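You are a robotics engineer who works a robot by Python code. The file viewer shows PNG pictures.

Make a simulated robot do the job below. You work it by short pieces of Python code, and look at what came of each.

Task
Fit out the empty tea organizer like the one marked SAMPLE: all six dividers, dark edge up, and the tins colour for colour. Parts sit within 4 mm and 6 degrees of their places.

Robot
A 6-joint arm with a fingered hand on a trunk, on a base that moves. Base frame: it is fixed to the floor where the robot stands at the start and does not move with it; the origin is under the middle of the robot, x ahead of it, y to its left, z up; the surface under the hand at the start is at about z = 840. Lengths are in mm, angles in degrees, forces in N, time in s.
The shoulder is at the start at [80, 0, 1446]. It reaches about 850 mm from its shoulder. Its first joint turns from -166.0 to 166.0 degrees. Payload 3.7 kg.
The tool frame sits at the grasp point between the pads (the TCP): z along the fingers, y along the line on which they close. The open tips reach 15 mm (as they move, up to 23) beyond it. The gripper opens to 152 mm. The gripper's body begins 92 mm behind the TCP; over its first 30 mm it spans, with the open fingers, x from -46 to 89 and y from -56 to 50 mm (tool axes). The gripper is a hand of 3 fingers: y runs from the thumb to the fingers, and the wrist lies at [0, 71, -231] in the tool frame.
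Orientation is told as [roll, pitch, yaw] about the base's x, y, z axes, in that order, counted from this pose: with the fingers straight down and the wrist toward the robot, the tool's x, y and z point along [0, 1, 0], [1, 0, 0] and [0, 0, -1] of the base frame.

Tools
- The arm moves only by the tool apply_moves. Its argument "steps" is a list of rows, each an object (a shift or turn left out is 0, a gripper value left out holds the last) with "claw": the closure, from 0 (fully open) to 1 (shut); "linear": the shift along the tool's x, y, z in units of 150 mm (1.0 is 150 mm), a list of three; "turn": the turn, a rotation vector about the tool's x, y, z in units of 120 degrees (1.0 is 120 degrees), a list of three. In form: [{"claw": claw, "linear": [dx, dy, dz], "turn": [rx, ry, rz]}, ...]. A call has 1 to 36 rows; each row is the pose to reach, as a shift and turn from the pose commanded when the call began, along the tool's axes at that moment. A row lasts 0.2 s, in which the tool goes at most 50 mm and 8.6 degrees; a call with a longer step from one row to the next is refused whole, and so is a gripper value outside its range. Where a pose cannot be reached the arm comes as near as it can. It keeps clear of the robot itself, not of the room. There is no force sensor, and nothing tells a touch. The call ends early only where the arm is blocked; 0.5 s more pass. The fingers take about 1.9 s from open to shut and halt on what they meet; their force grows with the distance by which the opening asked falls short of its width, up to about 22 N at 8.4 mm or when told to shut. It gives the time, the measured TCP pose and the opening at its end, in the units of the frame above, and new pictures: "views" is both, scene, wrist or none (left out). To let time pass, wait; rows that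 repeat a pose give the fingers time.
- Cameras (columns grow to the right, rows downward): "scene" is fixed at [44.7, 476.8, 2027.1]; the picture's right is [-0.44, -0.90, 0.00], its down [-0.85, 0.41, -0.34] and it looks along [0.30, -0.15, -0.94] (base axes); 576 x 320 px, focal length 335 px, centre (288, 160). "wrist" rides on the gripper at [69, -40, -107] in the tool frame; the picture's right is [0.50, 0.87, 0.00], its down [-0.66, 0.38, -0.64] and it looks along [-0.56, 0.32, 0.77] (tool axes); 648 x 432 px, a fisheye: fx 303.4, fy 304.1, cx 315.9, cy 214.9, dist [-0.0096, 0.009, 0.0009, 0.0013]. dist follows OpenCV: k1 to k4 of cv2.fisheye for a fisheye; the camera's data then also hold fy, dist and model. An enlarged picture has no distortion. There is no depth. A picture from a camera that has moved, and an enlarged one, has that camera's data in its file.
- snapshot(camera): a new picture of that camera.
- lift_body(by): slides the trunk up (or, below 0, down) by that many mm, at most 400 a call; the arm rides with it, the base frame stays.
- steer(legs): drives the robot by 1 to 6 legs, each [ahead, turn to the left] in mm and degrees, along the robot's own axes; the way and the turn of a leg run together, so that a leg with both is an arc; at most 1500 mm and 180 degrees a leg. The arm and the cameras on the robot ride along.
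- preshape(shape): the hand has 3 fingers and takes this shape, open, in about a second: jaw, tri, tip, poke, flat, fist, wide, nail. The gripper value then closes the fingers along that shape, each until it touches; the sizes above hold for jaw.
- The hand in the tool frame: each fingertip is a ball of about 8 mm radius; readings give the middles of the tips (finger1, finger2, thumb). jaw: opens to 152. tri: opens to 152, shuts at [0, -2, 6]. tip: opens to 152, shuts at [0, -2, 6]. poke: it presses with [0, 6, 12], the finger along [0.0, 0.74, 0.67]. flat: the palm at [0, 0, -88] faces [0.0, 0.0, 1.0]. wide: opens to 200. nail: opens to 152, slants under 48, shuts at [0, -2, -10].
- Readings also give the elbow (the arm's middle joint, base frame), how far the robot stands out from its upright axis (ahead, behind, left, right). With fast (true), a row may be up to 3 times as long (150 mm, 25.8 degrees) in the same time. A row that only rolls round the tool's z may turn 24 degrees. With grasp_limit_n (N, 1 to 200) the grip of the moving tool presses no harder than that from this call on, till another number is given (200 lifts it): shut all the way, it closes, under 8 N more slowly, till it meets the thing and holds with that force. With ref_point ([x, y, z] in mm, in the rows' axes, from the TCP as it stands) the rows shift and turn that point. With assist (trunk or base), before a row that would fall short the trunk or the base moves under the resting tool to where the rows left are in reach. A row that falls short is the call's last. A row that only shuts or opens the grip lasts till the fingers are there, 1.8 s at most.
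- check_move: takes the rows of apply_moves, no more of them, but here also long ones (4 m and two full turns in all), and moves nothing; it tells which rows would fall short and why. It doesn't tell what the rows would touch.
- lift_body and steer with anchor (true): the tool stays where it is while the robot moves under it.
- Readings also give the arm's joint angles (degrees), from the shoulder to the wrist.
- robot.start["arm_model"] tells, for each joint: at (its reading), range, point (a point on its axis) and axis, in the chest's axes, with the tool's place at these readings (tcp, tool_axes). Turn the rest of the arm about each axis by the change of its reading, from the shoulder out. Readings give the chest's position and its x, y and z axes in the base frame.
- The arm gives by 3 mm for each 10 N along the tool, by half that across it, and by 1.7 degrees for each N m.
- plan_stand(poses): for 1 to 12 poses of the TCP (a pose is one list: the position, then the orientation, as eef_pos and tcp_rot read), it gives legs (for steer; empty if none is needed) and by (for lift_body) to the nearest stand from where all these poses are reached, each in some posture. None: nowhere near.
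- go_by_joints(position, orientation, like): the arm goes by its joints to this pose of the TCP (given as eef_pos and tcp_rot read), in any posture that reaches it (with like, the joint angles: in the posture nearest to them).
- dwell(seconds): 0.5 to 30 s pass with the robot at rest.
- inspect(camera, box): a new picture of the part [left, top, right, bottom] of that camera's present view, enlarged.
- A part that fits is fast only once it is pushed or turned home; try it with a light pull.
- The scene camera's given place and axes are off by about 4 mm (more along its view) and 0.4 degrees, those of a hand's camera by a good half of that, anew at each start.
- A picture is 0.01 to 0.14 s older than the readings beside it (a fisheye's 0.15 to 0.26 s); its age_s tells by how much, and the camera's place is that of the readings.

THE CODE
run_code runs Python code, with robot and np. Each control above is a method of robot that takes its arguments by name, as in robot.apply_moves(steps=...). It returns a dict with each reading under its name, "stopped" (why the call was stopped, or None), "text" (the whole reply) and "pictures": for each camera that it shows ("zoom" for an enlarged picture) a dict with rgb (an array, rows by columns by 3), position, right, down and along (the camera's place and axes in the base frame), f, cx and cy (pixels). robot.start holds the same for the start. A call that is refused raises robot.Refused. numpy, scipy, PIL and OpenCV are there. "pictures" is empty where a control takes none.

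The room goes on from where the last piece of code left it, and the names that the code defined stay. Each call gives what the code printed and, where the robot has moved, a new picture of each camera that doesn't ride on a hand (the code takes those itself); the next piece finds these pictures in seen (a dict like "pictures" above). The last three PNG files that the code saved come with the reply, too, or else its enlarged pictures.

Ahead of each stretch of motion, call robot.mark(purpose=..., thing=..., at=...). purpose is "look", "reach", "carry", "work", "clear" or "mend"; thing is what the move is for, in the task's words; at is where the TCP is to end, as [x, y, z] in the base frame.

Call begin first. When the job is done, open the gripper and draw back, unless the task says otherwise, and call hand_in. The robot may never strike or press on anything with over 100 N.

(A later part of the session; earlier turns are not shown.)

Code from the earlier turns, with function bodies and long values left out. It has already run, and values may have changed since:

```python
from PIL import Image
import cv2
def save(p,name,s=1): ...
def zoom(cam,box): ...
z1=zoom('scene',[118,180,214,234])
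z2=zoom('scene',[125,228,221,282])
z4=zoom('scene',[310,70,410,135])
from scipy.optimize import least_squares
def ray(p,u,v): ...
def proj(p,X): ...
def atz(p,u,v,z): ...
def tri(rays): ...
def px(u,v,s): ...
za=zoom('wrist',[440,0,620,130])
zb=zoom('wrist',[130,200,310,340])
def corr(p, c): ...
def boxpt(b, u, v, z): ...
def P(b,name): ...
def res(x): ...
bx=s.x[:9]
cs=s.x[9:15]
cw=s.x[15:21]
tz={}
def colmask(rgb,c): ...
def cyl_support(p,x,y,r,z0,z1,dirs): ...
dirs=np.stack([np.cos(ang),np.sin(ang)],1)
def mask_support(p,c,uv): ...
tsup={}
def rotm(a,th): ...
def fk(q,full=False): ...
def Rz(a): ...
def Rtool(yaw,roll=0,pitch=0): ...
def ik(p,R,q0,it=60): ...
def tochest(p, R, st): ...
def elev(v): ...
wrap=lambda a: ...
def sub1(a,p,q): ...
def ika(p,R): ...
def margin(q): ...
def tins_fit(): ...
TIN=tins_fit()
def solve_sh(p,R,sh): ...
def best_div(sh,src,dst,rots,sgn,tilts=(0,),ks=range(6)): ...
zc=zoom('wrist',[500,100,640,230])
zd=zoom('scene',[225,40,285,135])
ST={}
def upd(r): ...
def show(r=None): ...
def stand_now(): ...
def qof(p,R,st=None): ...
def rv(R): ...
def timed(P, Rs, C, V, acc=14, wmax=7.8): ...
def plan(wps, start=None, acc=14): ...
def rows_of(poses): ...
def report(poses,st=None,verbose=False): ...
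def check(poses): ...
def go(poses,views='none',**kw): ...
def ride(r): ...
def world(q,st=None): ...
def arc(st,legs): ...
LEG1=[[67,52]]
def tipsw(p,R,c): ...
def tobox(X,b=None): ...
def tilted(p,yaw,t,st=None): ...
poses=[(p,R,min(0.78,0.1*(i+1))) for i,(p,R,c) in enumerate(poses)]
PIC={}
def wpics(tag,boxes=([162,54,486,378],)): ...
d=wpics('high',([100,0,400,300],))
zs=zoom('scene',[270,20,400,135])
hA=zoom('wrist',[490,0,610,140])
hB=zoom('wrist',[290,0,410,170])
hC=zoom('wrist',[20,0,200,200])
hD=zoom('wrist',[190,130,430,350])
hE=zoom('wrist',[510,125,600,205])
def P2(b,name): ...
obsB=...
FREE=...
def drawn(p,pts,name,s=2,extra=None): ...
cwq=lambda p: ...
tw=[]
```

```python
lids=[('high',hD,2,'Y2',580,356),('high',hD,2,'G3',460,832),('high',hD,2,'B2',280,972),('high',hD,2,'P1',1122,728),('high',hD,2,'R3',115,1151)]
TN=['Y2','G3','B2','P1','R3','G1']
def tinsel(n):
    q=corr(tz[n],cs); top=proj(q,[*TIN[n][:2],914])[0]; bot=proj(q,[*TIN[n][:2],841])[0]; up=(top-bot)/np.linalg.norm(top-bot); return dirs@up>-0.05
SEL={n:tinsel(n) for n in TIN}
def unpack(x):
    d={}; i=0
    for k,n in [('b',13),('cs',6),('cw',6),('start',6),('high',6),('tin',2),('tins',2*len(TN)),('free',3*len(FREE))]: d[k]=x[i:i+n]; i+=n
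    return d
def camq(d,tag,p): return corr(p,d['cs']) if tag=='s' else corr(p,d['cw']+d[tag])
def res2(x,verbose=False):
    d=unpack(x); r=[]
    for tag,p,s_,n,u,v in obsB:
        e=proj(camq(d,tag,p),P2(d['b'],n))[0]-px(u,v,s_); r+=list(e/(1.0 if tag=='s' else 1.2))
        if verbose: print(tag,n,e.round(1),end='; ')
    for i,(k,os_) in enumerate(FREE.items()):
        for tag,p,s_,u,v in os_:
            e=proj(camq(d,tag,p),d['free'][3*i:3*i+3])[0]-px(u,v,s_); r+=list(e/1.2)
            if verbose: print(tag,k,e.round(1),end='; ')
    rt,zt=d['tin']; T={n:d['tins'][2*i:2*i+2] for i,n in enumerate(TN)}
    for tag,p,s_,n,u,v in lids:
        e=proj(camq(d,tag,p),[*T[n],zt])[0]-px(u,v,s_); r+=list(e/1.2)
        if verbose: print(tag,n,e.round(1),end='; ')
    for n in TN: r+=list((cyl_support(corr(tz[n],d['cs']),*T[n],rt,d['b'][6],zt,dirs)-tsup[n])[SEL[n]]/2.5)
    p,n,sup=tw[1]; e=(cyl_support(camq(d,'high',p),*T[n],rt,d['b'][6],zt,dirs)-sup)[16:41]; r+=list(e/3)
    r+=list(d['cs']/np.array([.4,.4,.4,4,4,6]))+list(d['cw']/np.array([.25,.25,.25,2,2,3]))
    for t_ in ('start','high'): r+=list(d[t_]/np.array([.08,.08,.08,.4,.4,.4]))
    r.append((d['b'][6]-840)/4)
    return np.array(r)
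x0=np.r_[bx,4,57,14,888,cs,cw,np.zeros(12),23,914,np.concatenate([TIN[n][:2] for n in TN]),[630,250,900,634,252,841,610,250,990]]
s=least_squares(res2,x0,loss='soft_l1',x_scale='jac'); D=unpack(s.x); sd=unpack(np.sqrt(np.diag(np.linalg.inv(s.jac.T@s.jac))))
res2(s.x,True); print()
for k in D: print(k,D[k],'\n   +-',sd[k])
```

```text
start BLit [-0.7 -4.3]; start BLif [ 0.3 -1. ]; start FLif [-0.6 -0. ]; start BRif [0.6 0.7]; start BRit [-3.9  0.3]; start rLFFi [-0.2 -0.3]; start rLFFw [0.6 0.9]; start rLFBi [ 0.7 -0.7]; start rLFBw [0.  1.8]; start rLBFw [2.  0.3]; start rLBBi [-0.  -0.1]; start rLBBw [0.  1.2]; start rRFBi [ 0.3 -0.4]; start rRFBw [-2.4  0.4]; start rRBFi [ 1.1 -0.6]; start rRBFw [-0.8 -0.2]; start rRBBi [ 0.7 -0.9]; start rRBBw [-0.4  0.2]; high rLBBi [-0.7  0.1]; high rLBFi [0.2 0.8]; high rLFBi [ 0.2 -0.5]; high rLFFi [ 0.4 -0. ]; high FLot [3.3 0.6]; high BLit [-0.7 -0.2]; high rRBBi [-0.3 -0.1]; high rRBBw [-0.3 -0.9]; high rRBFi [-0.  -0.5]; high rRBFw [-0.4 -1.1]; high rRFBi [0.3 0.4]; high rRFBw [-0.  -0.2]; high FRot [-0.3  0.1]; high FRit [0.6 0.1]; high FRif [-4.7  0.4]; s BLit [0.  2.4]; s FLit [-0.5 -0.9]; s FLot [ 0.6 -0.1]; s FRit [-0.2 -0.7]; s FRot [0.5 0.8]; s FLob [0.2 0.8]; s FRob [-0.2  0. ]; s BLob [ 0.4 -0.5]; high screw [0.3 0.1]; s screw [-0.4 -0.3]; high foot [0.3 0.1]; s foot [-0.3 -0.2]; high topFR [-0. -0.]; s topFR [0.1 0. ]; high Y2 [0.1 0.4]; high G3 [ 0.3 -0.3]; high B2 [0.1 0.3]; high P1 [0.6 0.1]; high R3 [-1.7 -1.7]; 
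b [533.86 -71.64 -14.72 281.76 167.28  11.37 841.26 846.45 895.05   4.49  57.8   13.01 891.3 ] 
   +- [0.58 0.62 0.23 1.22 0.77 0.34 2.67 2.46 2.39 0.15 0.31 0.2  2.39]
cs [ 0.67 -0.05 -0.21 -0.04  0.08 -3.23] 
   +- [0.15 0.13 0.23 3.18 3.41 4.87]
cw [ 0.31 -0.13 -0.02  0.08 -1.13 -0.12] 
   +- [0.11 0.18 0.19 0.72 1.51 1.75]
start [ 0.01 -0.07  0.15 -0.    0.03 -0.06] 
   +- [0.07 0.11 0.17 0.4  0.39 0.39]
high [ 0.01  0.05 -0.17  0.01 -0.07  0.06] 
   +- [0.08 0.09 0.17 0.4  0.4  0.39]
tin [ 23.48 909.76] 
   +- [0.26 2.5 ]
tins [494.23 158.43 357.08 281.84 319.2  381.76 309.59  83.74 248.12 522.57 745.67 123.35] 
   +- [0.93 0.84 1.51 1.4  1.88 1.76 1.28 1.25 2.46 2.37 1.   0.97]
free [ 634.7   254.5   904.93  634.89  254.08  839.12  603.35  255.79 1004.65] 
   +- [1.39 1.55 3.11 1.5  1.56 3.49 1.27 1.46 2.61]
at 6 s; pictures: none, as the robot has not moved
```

```python
bx=D['b'].copy(); cs=D['cs'].copy(); cw=D['cw'].copy(); D0=D
robot.mark(purpose='reach',thing='first long divider',at=[372,749,884])
r=robot.steer(legs=LEG1,anchor=True); ride(r)
```

```text
t 13.9 pos [579.1, 77.7, 1082.3] rot [-0.2, 0.1, -148.2] w 33.2 stopped None
 q [58.2, 28.7, 0.0, 103.4, 24.3, -98.2, 152.0] base [53.3, 27.7, 51.1] chest [59.9, 27.5, 1446.0]
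 tips [[21.8, 13.4, 6.0], [-21.9, 13.5, 5.9], [0.4, -24.4, 6.3]]
at 14 s; pictures: scene
```

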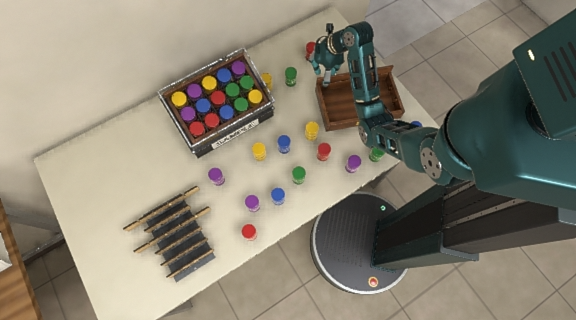

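```python
print(r['text'])
hB2=zoom('wrist',[290,0,410,170]); hA2=zoom('wrist',[490,0,610,140])
ribs=['r'+a+b+c+'i' for a in 'LR' for b in 'BF' for c in 'BF']
def boxlines(b):
    L=[np.array([P(b,n+k) for n in ('FL','FR','BR','BL','FL')]) for k in ('it','ot','if')]
    return L+[P2(b,n)[None] for n in ribs]
def dense(pl,n=30):
    if len(pl)==1: return pl
    return np.concatenate([np.linspace(pl[i],pl[i+1],n) for i in range(len(pl)-1)])
drawn(corr(hB2,cw+D0['high']),[dense(a) for a in boxlines(bx)],'a.png')
drawn(corr(hA2,cw+D0['high']),[dense(a) for a in boxlines(bx)],'b.png')
```

```text
clock: 13.9
eef_pos: [579.1, 77.7, 1082.3]
tcp_rot: [-0.2, 0.1, -148.2]
gripper_width: 33.2
shape: jaw
fingertips: [[21.8, 13.4, 6.0], [-21.9, 13.5, 5.9], [0.4, -24.4, 6.3]]
joint angles: [58.2, 28.7, 0.0, 103.4, 24.3, -98.2, 152.0]
elbow: [305.2, 63.7, 1163.2]
trunk travel left (down, up): [-806.0, 34.0]
robot x, y, heading: [53.3, 27.7, 51.1]
stands out: [433.0, 268.0, 304.0, 481.0]
chest position: [59.9, 27.5, 1446.0]
chest axes: [[0.6273, 0.7787, 0.0001], [-0.7787, 0.6273, 0.0], [0.0, -0.0001, 1.0]]
at 14 s; pictures: a.png, b.png
```

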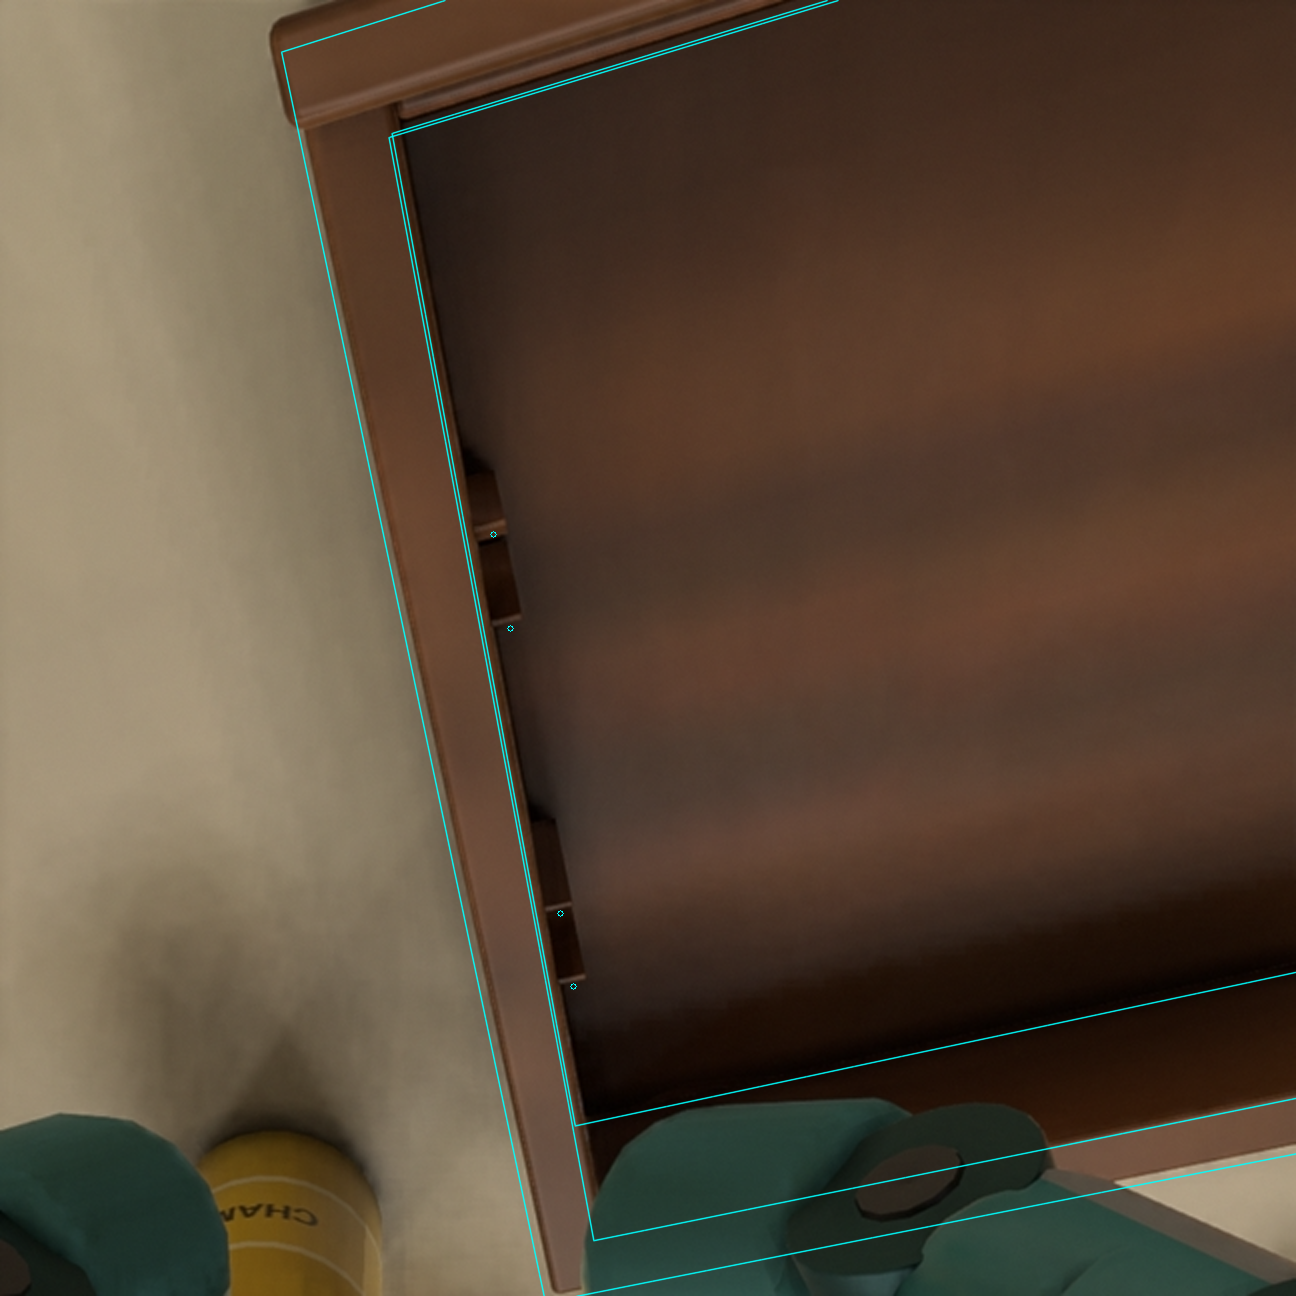

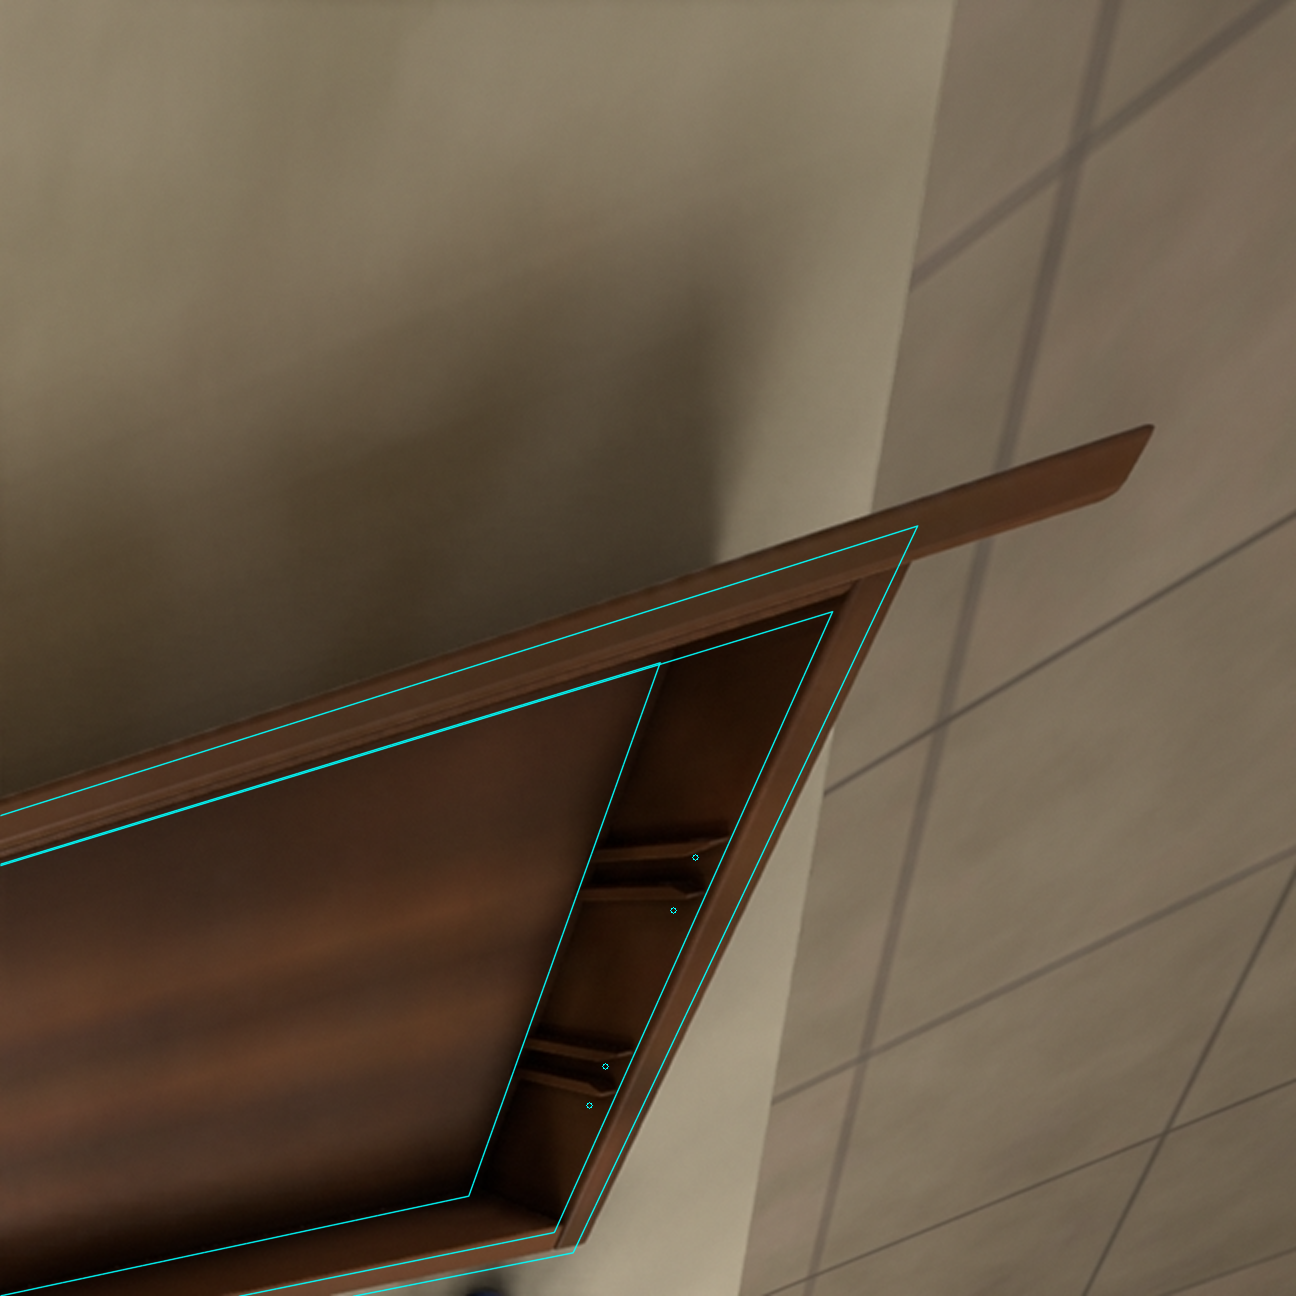

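```python
PIC['high2']=dict(p=ST['p'].copy(),R=ST['R'].copy(),z=[hA2,hB2])
def stand_now(): return (ST['chest'][0],ST['chest'][1],np.degrees(np.arctan2(ST['CA'][1,0],ST['CA'][0,0])),ST['chest'][2])
h=stand_now()[2]; LEG2=[[57,96.6-h],[260,0]]; print(arc(stand_now(),LEG2))
robot.mark(purpose='reach',thing='first long divider',at=[372,749,884])
r=robot.steer(legs=LEG2); ride(r)
d=wpics('rackhigh',([150,0,500,260],))
save(d['full'],'a.png',2)
```

```text
(np.float64(45.43715595055464), np.float64(339.1092567998141), np.float64(96.59999999999935), np.float64(1446.0))
t 18.4 pos [387.5, 737.2, 1082.6] rot [-0.1, 0.2, -103.8] w 33.2 stopped None
 q [58.2, 28.7, 0.0, 103.4, 24.2, -98.1, 152.0] base [51.8, 338.7, 95.3] chest [52.4, 337.6, 1446.5]
 tips [[21.8, 13.4, 6.0], [-21.9, 13.5, 5.9], [0.4, -24.4, 6.3]]
at 18 s; pictures: scene, a.png
```

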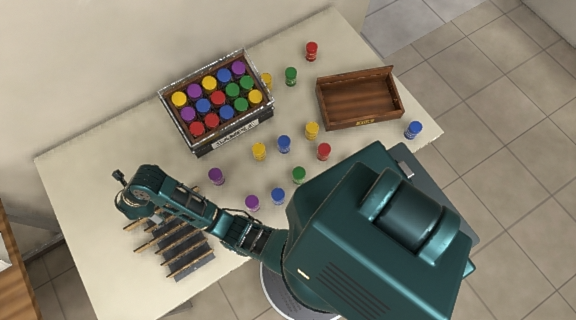

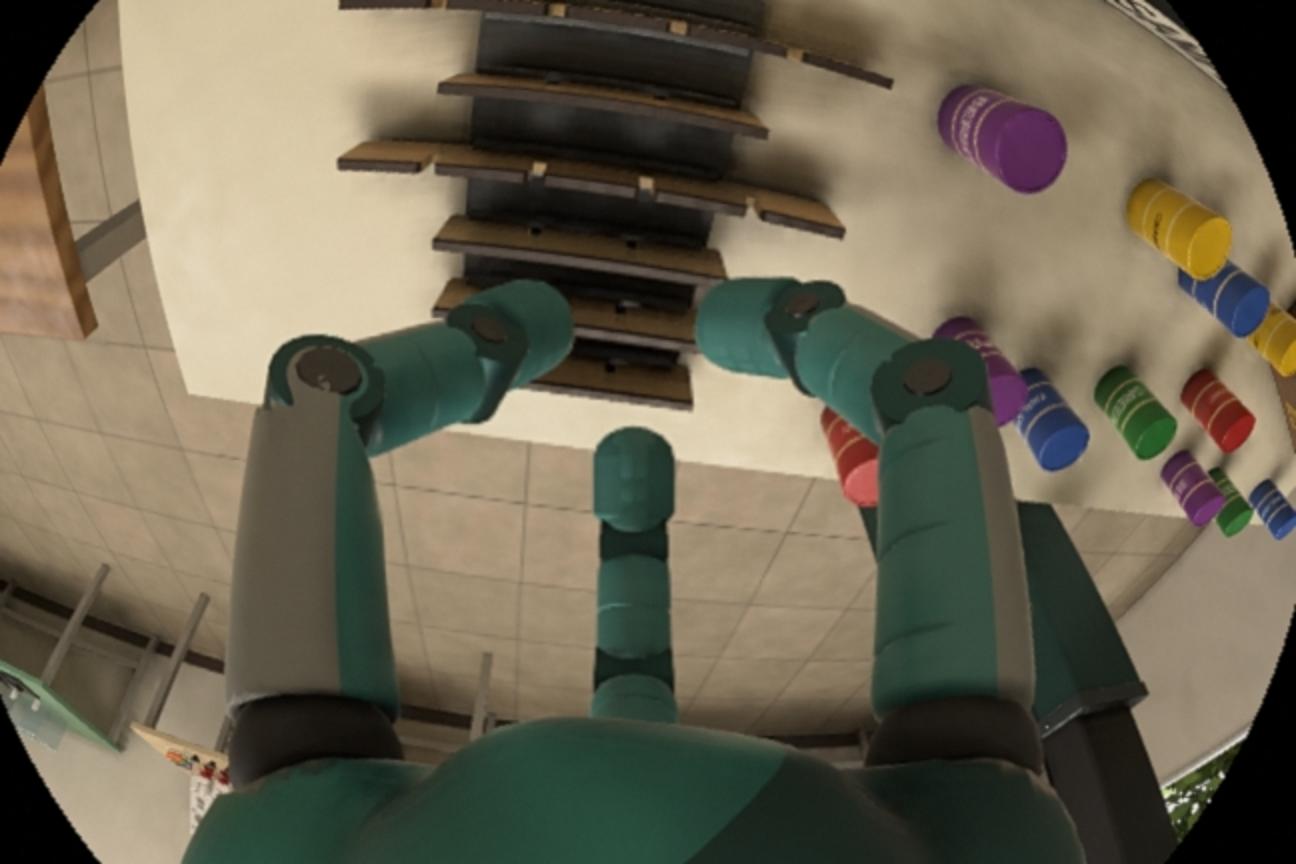

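```python
zbox=zoom('scene',[310,62,410,135])
rA=zoom('wrist',[160,0,300,140]); rB=zoom('wrist',[300,10,450,160])
PIC['rackhigh']['z']+=[rA,rB]
save(rA,'a.png',2); save(rB,'b.png',2); drawn(corr(zbox,cs),[dense(a) for a in boxlines(bx)],'c.png',2.4)
```

```text
at 18 s; pictures: a.png, b.png, c.png
```

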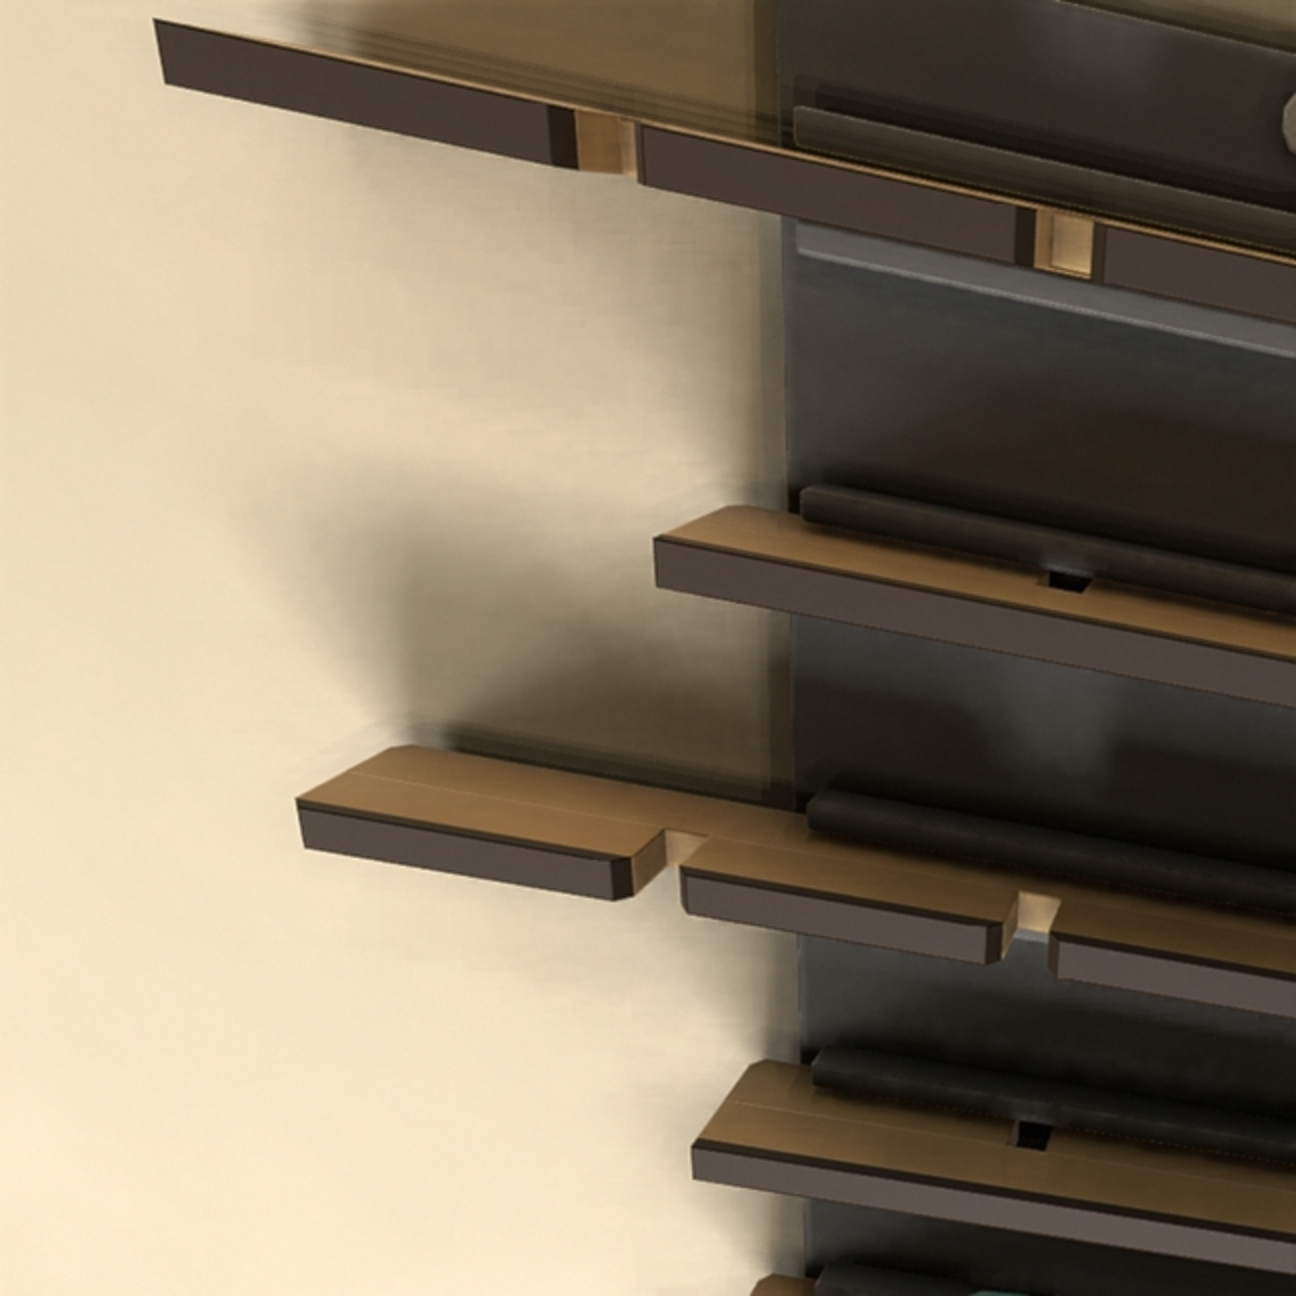

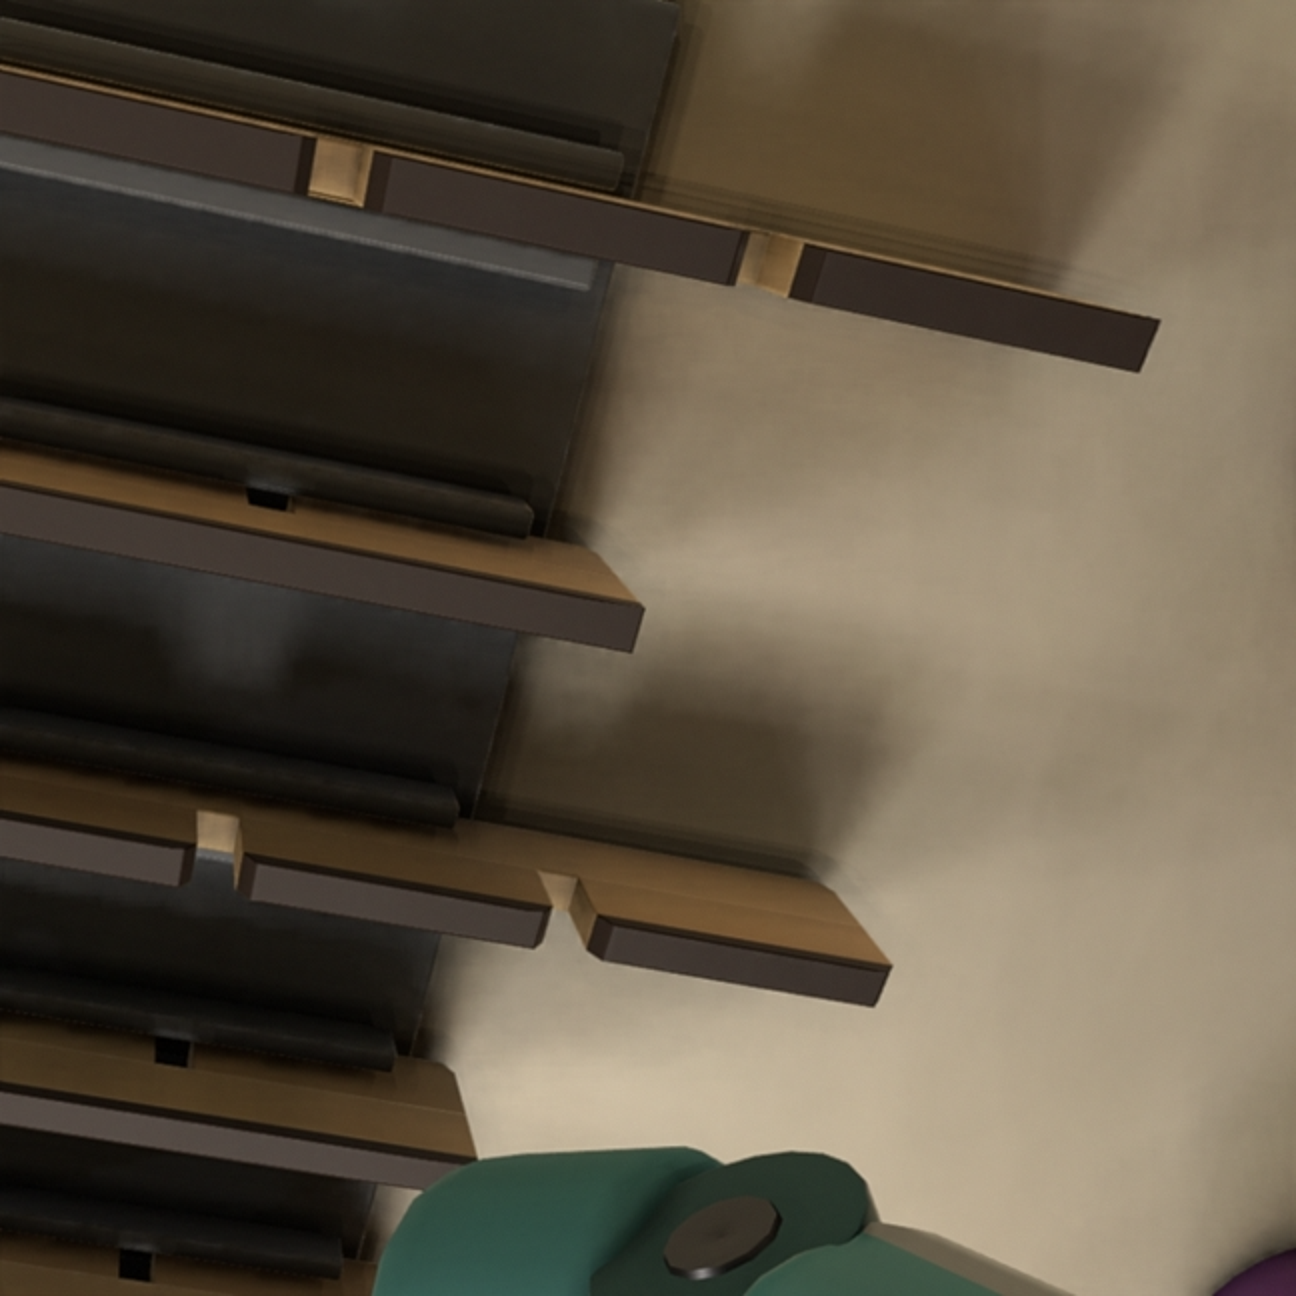

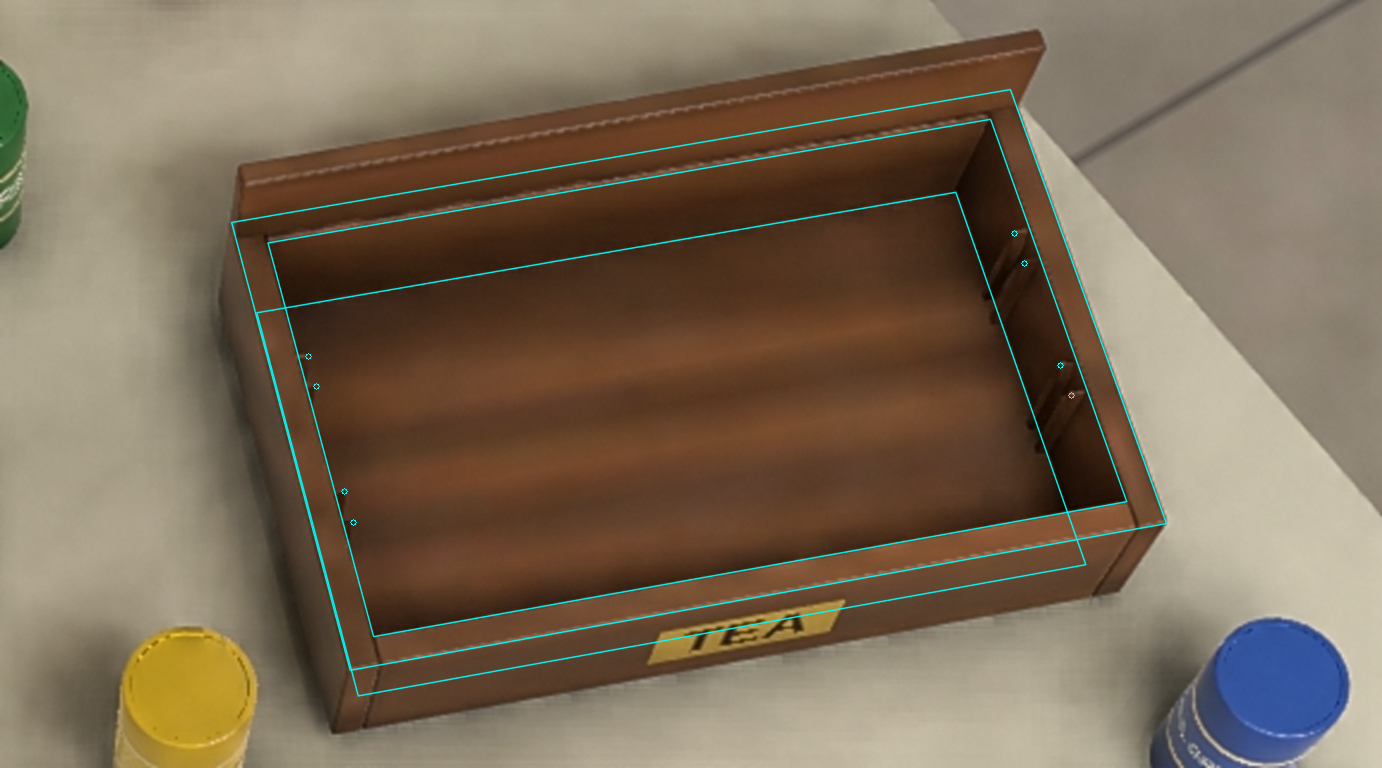

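```python
qa_=corr(rA,cw); qb_=corr(rB,cw); q1=corr(z1,cs);q2=corr(z2,cs)
for z in (885,890,895):
    print(z)
    for nm,a,b,c,d_ in [('L1',(153,18),(165,83),(1160,320),(1139,372)),('S1',(654,541),(656,586),(644,608),(632,653)),('L2',(298,804),(305,848),(891,969),(875,1006))]:
        A,B=[atz(qa_,*px(*t,2),z) for t in (a,b)]; C_,E=[atz(qb_,*px(*t,2),z) for t in (c,d_)]
        l=(A+B)/2; r_=(C_+E)/2
        print(nm,'mid',(l+r_)/2,'len',np.linalg.norm(l-r_).round(1),'yaw',np.degrees(np.arctan2(-(l-r_)[0],(l-r_)[1])).round(2),'t',np.linalg.norm(A-B).round(1),np.linalg.norm(C_-E).round(1))
    for nm,q,a,b,qb in [('L1',q1,(70,580),(940,74),q1),('S1',q1,(314,602),(835,296),q1),('L2',q2,(110,279),(1080,318),q1)]:
        A=atz(q,*px(*a,2),z);B=atz(qb,*px(*b,2),z); print('  scene',nm,(A+B)/2,np.linalg.norm(A-B).round(1),np.degrees(np.arctan2(-(A-B)[0],(A-B)[1])).round(2))
def onplane(p,u,v,X0,n):
    o,d=ray(p,u,v); return o+d*((X0-o)@n)/(d@n)
# back face of L2
A=atz(qa_,*px(298,804,2),890); C_=atz(qb_,*px(891,969,2),890); t_=(A-C_)/np.linalg.norm(A-C_); n_=np.cross(t_,[0,0,1]); M_=(A+C_)/2
for nm,q,u,v in [('bottom',qa_,415,745),('end chamfer',qa_,388,749),('slot bottom',qa_,665,831),('slot bottom',qa_,708,837),('slot top',qa_,614,862),('slot top',qa_,689,874),('slot2 b',qa_,1020,892),('slot2 b',qa_,1060,899),('slot2 t',qa_,986,925),('slot2 t',qa_,1058,937),('slot3 b',qb_,197,811),('slot3 b',qb_,238,817),('slot3 t',qb_,184,848),('slot3 t',qb_,256,862),('slot4 b',qb_,538,871),('slot4 b',qb_,576,877),('bottom',qb_,810,878),('end',qb_,833,891)]:
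    X=onplane(q,*px(u,v,2),M_,n_); print(nm,((X-M_)@t_).round(1),(X[2]-890).round(1))
```

```text
885
L1 mid [459.2  765.01 885.  ] len 278.4 yaw 6.7 t 5.9 5.8
S1 mid [415.41 759.86 885.  ] len 165.9 yaw 6.75 t 5.4 5.9
L2 mid [372.12 754.67 885.  ] len 278.0 yaw 6.76 t 6.3 6.2
  scene L1 [461.01 764.25 885.  ] 278.3 6.68
  scene S1 [417.78 759.53 885.  ] 165.2 6.55
  scene L2 [373.64 753.91 885.  ] 279.2 6.62
890
L1 mid [459.3 764.9 890. ] len 273.8 yaw 6.7 t 5.8 5.7
S1 mid [416.23 759.84 890.  ] len 163.2 yaw 6.75 t 5.3 5.8
L2 mid [373.66 754.73 890.  ] len 273.4 yaw 6.76 t 6.2 6.1
  scene L1 [459.19 763.   890.  ] 277.0 6.68
  scene S1 [416.15 758.3  890.  ] 164.5 6.55
  scene L2 [372.2 752.7 890. ] 277.9 6.62
895
L1 mid [459.41 764.79 895.  ] len 269.2 yaw 6.7 t 5.7 5.6
S1 mid [417.06 759.81 895.  ] len 160.5 yaw 6.75 t 5.3 5.7
L2 mid [375.2 754.8 895. ] len 268.8 yaw 6.76 t 6.1 6.0
  scene L1 [457.36 761.74 895.  ] 275.8 6.68
  scene S1 [414.52 757.06 895.  ] 163.8 6.55
  scene L2 [370.76 751.49 895.  ] 276.7 6.62
bottom 136.0 -42.5
end chamfer 138.3 -37.3
slot bottom 88.4 -18.9
slot bottom 81.9 -19.8
slot top 90.2 1.4
slot top 79.2 0.9
slot2 b 31.8 -19.8
slot2 b 25.3 -19.8
slot2 t 34.3 0.5
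slot2 t 23.2 0.3
slot3 b -24.7 -19.0
slot3 b -31.4 -19.7
slot3 t -22.6 1.1
slot3 t -33.7 1.8
slot4 b -81.5 -19.1
slot4 b -88.0 -19.5
bottom -134.9 -43.4
end -137.6 -37.9
at 18 s; pictures: none, as the robot has not moved
```

```python
def totool(p,Pp,Rr):
    q=dict(p); q['position']=Rr.T@(p['position']-Pp)
    for k in ('right','down','along'): q[k]=Rr.T@p[k]
    return q
qt=totool(corr(hD,cw),PIC['high']['p'],PIC['high']['R']); print(qt['position'],qt['along'])
e2=np.array([-.866,.5,0]); e1=np.array([.866,.5,0]); e3=np.array([0,-1.,0])
for nm,u,v,rr in [('tip',690,497,22),('pad0',690,565,17.7),('pad1',690,620,17.7),('pad2',690,680,17.7),('padtop',690,740,18),('left',593,620,25.7),('right',787,620,25.7)]:
    X=onplane(qt,*px(u,v,2),e2*rr,e2); print(nm,X@np.cross(e2,[0,0,1]),X[2])
qf=totool(corr(PIC['high']['full'],cw),PIC['high']['p'],PIC['high']['R'])
for nm,e,pts in [('f1',e1,[(803,305),(927,377),(697,325),(990,385),(1033,680),(873,690)]),('th',e3,[(488,329),(328,372),(573,325),(270,375),(228,690),(398,690)])]:
    n=np.cross(e,[0,0,1]); n=n*np.sign(n@qf['position'])
    for k,(u,v) in enumerate(pts):
        X=onplane(qf,*px(u,v,2),n*(9.5 if k<2 else 0),n); print(nm,k,'r',(X@e).round(1),'z',X[2].round(1))
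```

```text
[  69.23  -41.53 -105.84] [-0.55  0.32  0.77]
tip -1.1623955810538946 18.658173066581213
pad0 -1.1913257977343061 2.5632879382069973
pad1 -1.206749966237152 -5.413410066084168
pad2 -1.2221648087044195 -13.385285057101413
padtop -1.235937927605058 -20.429054868806176
left -11.432831785809075 2.7697365507702187
right 9.03657453242533 2.729389287941501
f1 0 r 40.8 z -6.2
f1 1 r 53.2 z -38.6
f1 2 r 16.0 z 21.4
f1 3 r 63.9 z -36.0
f1 4 r 50.0 z -82.5
f1 5 r 31.5 z -76.3
th 0 r 37.4 z -12.5
th 1 r 57.4 z -40.0
th 2 r 18.3 z 19.5
th 3 r 68.1 z -35.8
th 4 r 52.6 z -84.3
th 5 r 33.7 z -76.7
at 18 s; pictures: none, as the robot has not moved
```

```python
def rectify(p,O,ex,ey,xr,yr,res=0.2):
    xs=np.arange(xr[0],xr[1],res); ys=np.arange(yr[0],yr[1],res); Xg,Yg=np.meshgrid(xs,ys)
    X=np.array(O)+Xg.reshape(-1,1)*ex+Yg.reshape(-1,1)*ey; uv=proj(p,X).reshape(len(ys),len(xs),2).astype(np.float32)
    return cv2.remap(p['rgb'].astype(np.uint8),uv[...,0],uv[...,1],cv2.INTER_CUBIC)
def grid(im,xr,yr,res,step=10):
    im=im.copy()
    for x in np.arange(np.ceil(xr[0]/step)*step,xr[1],step):
        u=int(round((x-xr[0])/res)); cv2.line(im,(u,0),(u,im.shape[0]),(255,255,0),1); cv2.putText(im,'%d'%x,(u+2,12),0,0.4,(255,255,255))
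    for y in np.arange(np.ceil(yr[0]/step)*step,yr[1],step):
        v=int(round((y-yr[0])/res)); cv2.line(im,(0,v),(im.shape[1],v),(255,255,0),1); cv2.putText(im,'%d'%y,(2,v-2),0,0.4,(255,255,255))
    return im
fz=zoom('wrist',[130,110,510,370]); qz=totool(corr(fz,cw),ST['p'],ST['R'])
ims=[]
for e in (e1,e3):
    n=np.cross(e,[0,0,1]); n=n*np.sign(n@qz['position'])
    im=rectify(qz,n*0,e,np.array([0,0,1.]),(0,80),(-70,30),0.13); im=np.clip(im*1.6,0,255).astype(np.uint8); ims.append(grid(im,(0,80),(-70,30),0.13))
Image.fromarray(np.concatenate(ims,1)).save('a.png')
zs3=zoom('scene',[100,160,170,225]); save(zs3,'b.png',2)
```

```text
at 18 s; pictures: a.png, b.png
```

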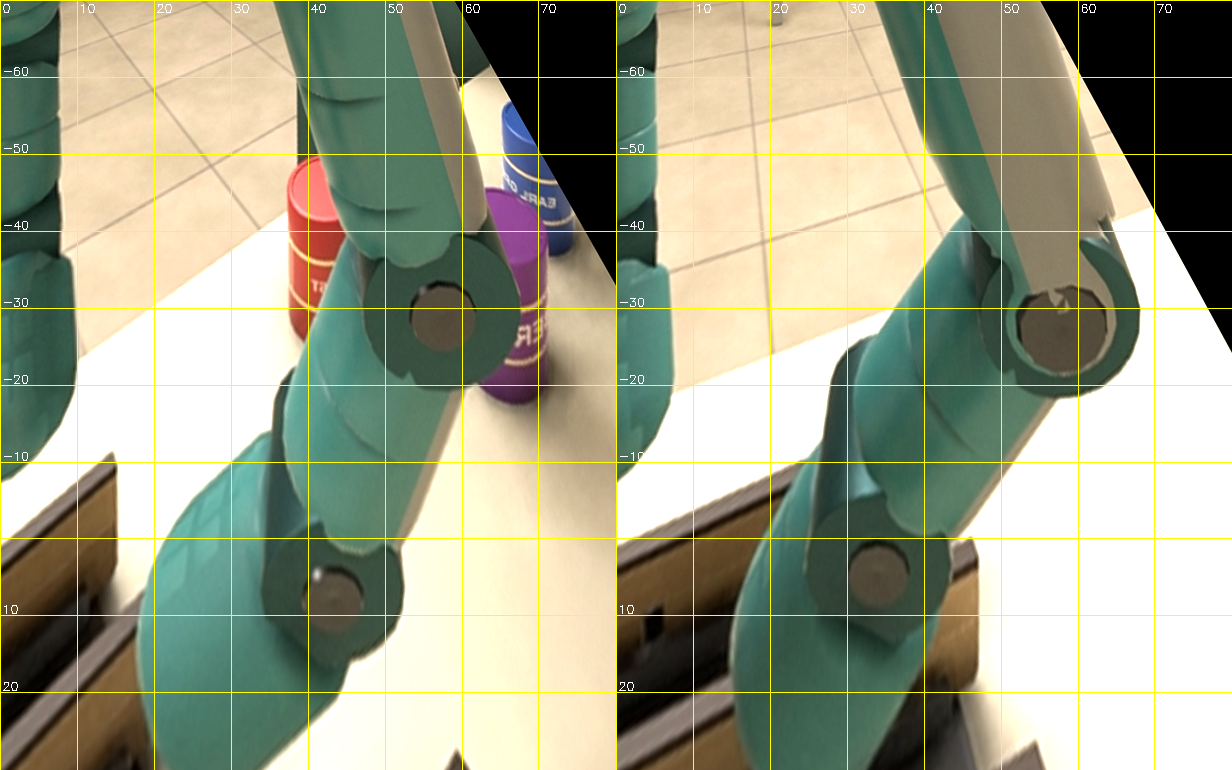

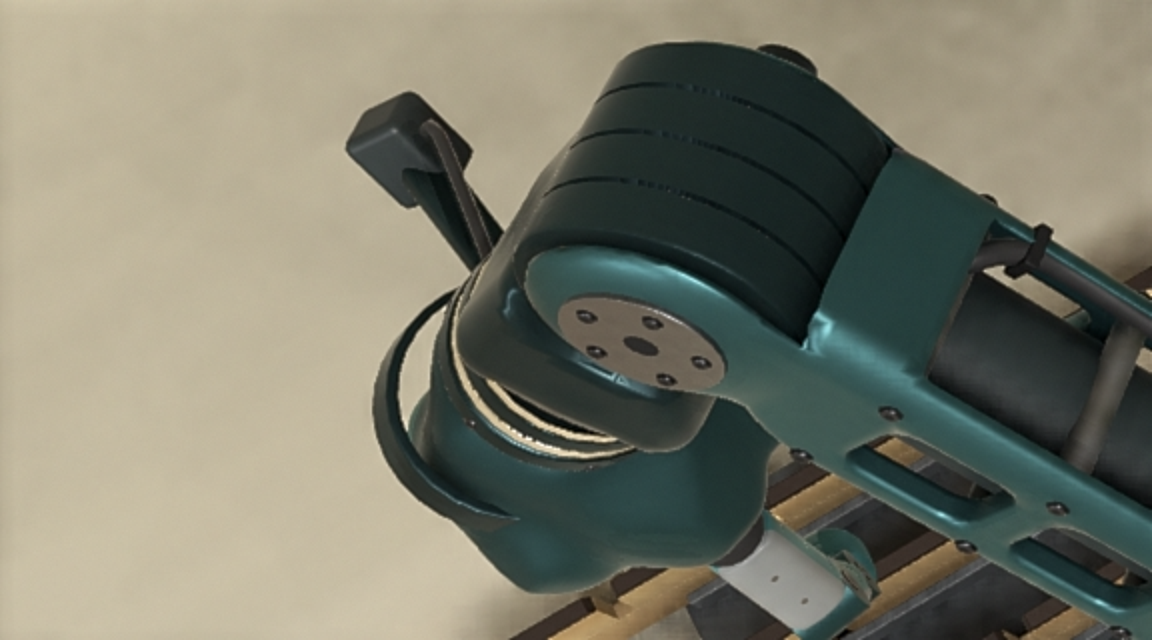

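```python
robot.mark(purpose='reach',thing='first long divider',at=[376,755,883])
r=robot.lift_body(by=-62); ride(r)
poses=plan([dict(p=[376.3,755.2,918],yaw=-113.3,c=0.815)])
report(poses); r=go(poses)
d=wpics('L2pre',([60,40,330,260],[310,40,580,260]))
save(d['full'],'a.png',2); save(d['z'][0],'b.png',2); save(d['z'][1],'c.png',2)
```

```text
t 19.8 pos [387.7, 735.3, 1021.4] rot [-0.1, 0.2, -103.8] w 33.2 stopped None
 q [58.2, 28.5, 0.0, 103.2, 24.2, -97.7, 151.8] base [51.8, 338.7, 95.3] chest [50.9, 336.9, 1387.5]
 tips [[21.8, 13.4, 6.0], [-21.9, 13.5, 5.9], [0.4, -24.4, 6.3]]
rows 6 joint margins [106.  87.  44. 141.  19.  16.] max step 5.8
err [-1.1 -0.1 -1.8] [0.16 0.37 0.1 ]
t 21.4 pos [375.2, 755.1, 916.2] rot [-0.4, 0.0, -113.2] w 27.2 stopped None
 q [53.8, 20.8, 0.0, 91.5, 16.6, -75.7, 156.4] base [51.8, 338.7, 95.3] chest [50.9, 337.1, 1387.5]
 tips [[19.2, 10.9, 6.7], [-18.4, 11.3, 6.1], [0.0, -23.6, 7.1]]
at 21 s; pictures: scene, a.png, b.png, c.png
```

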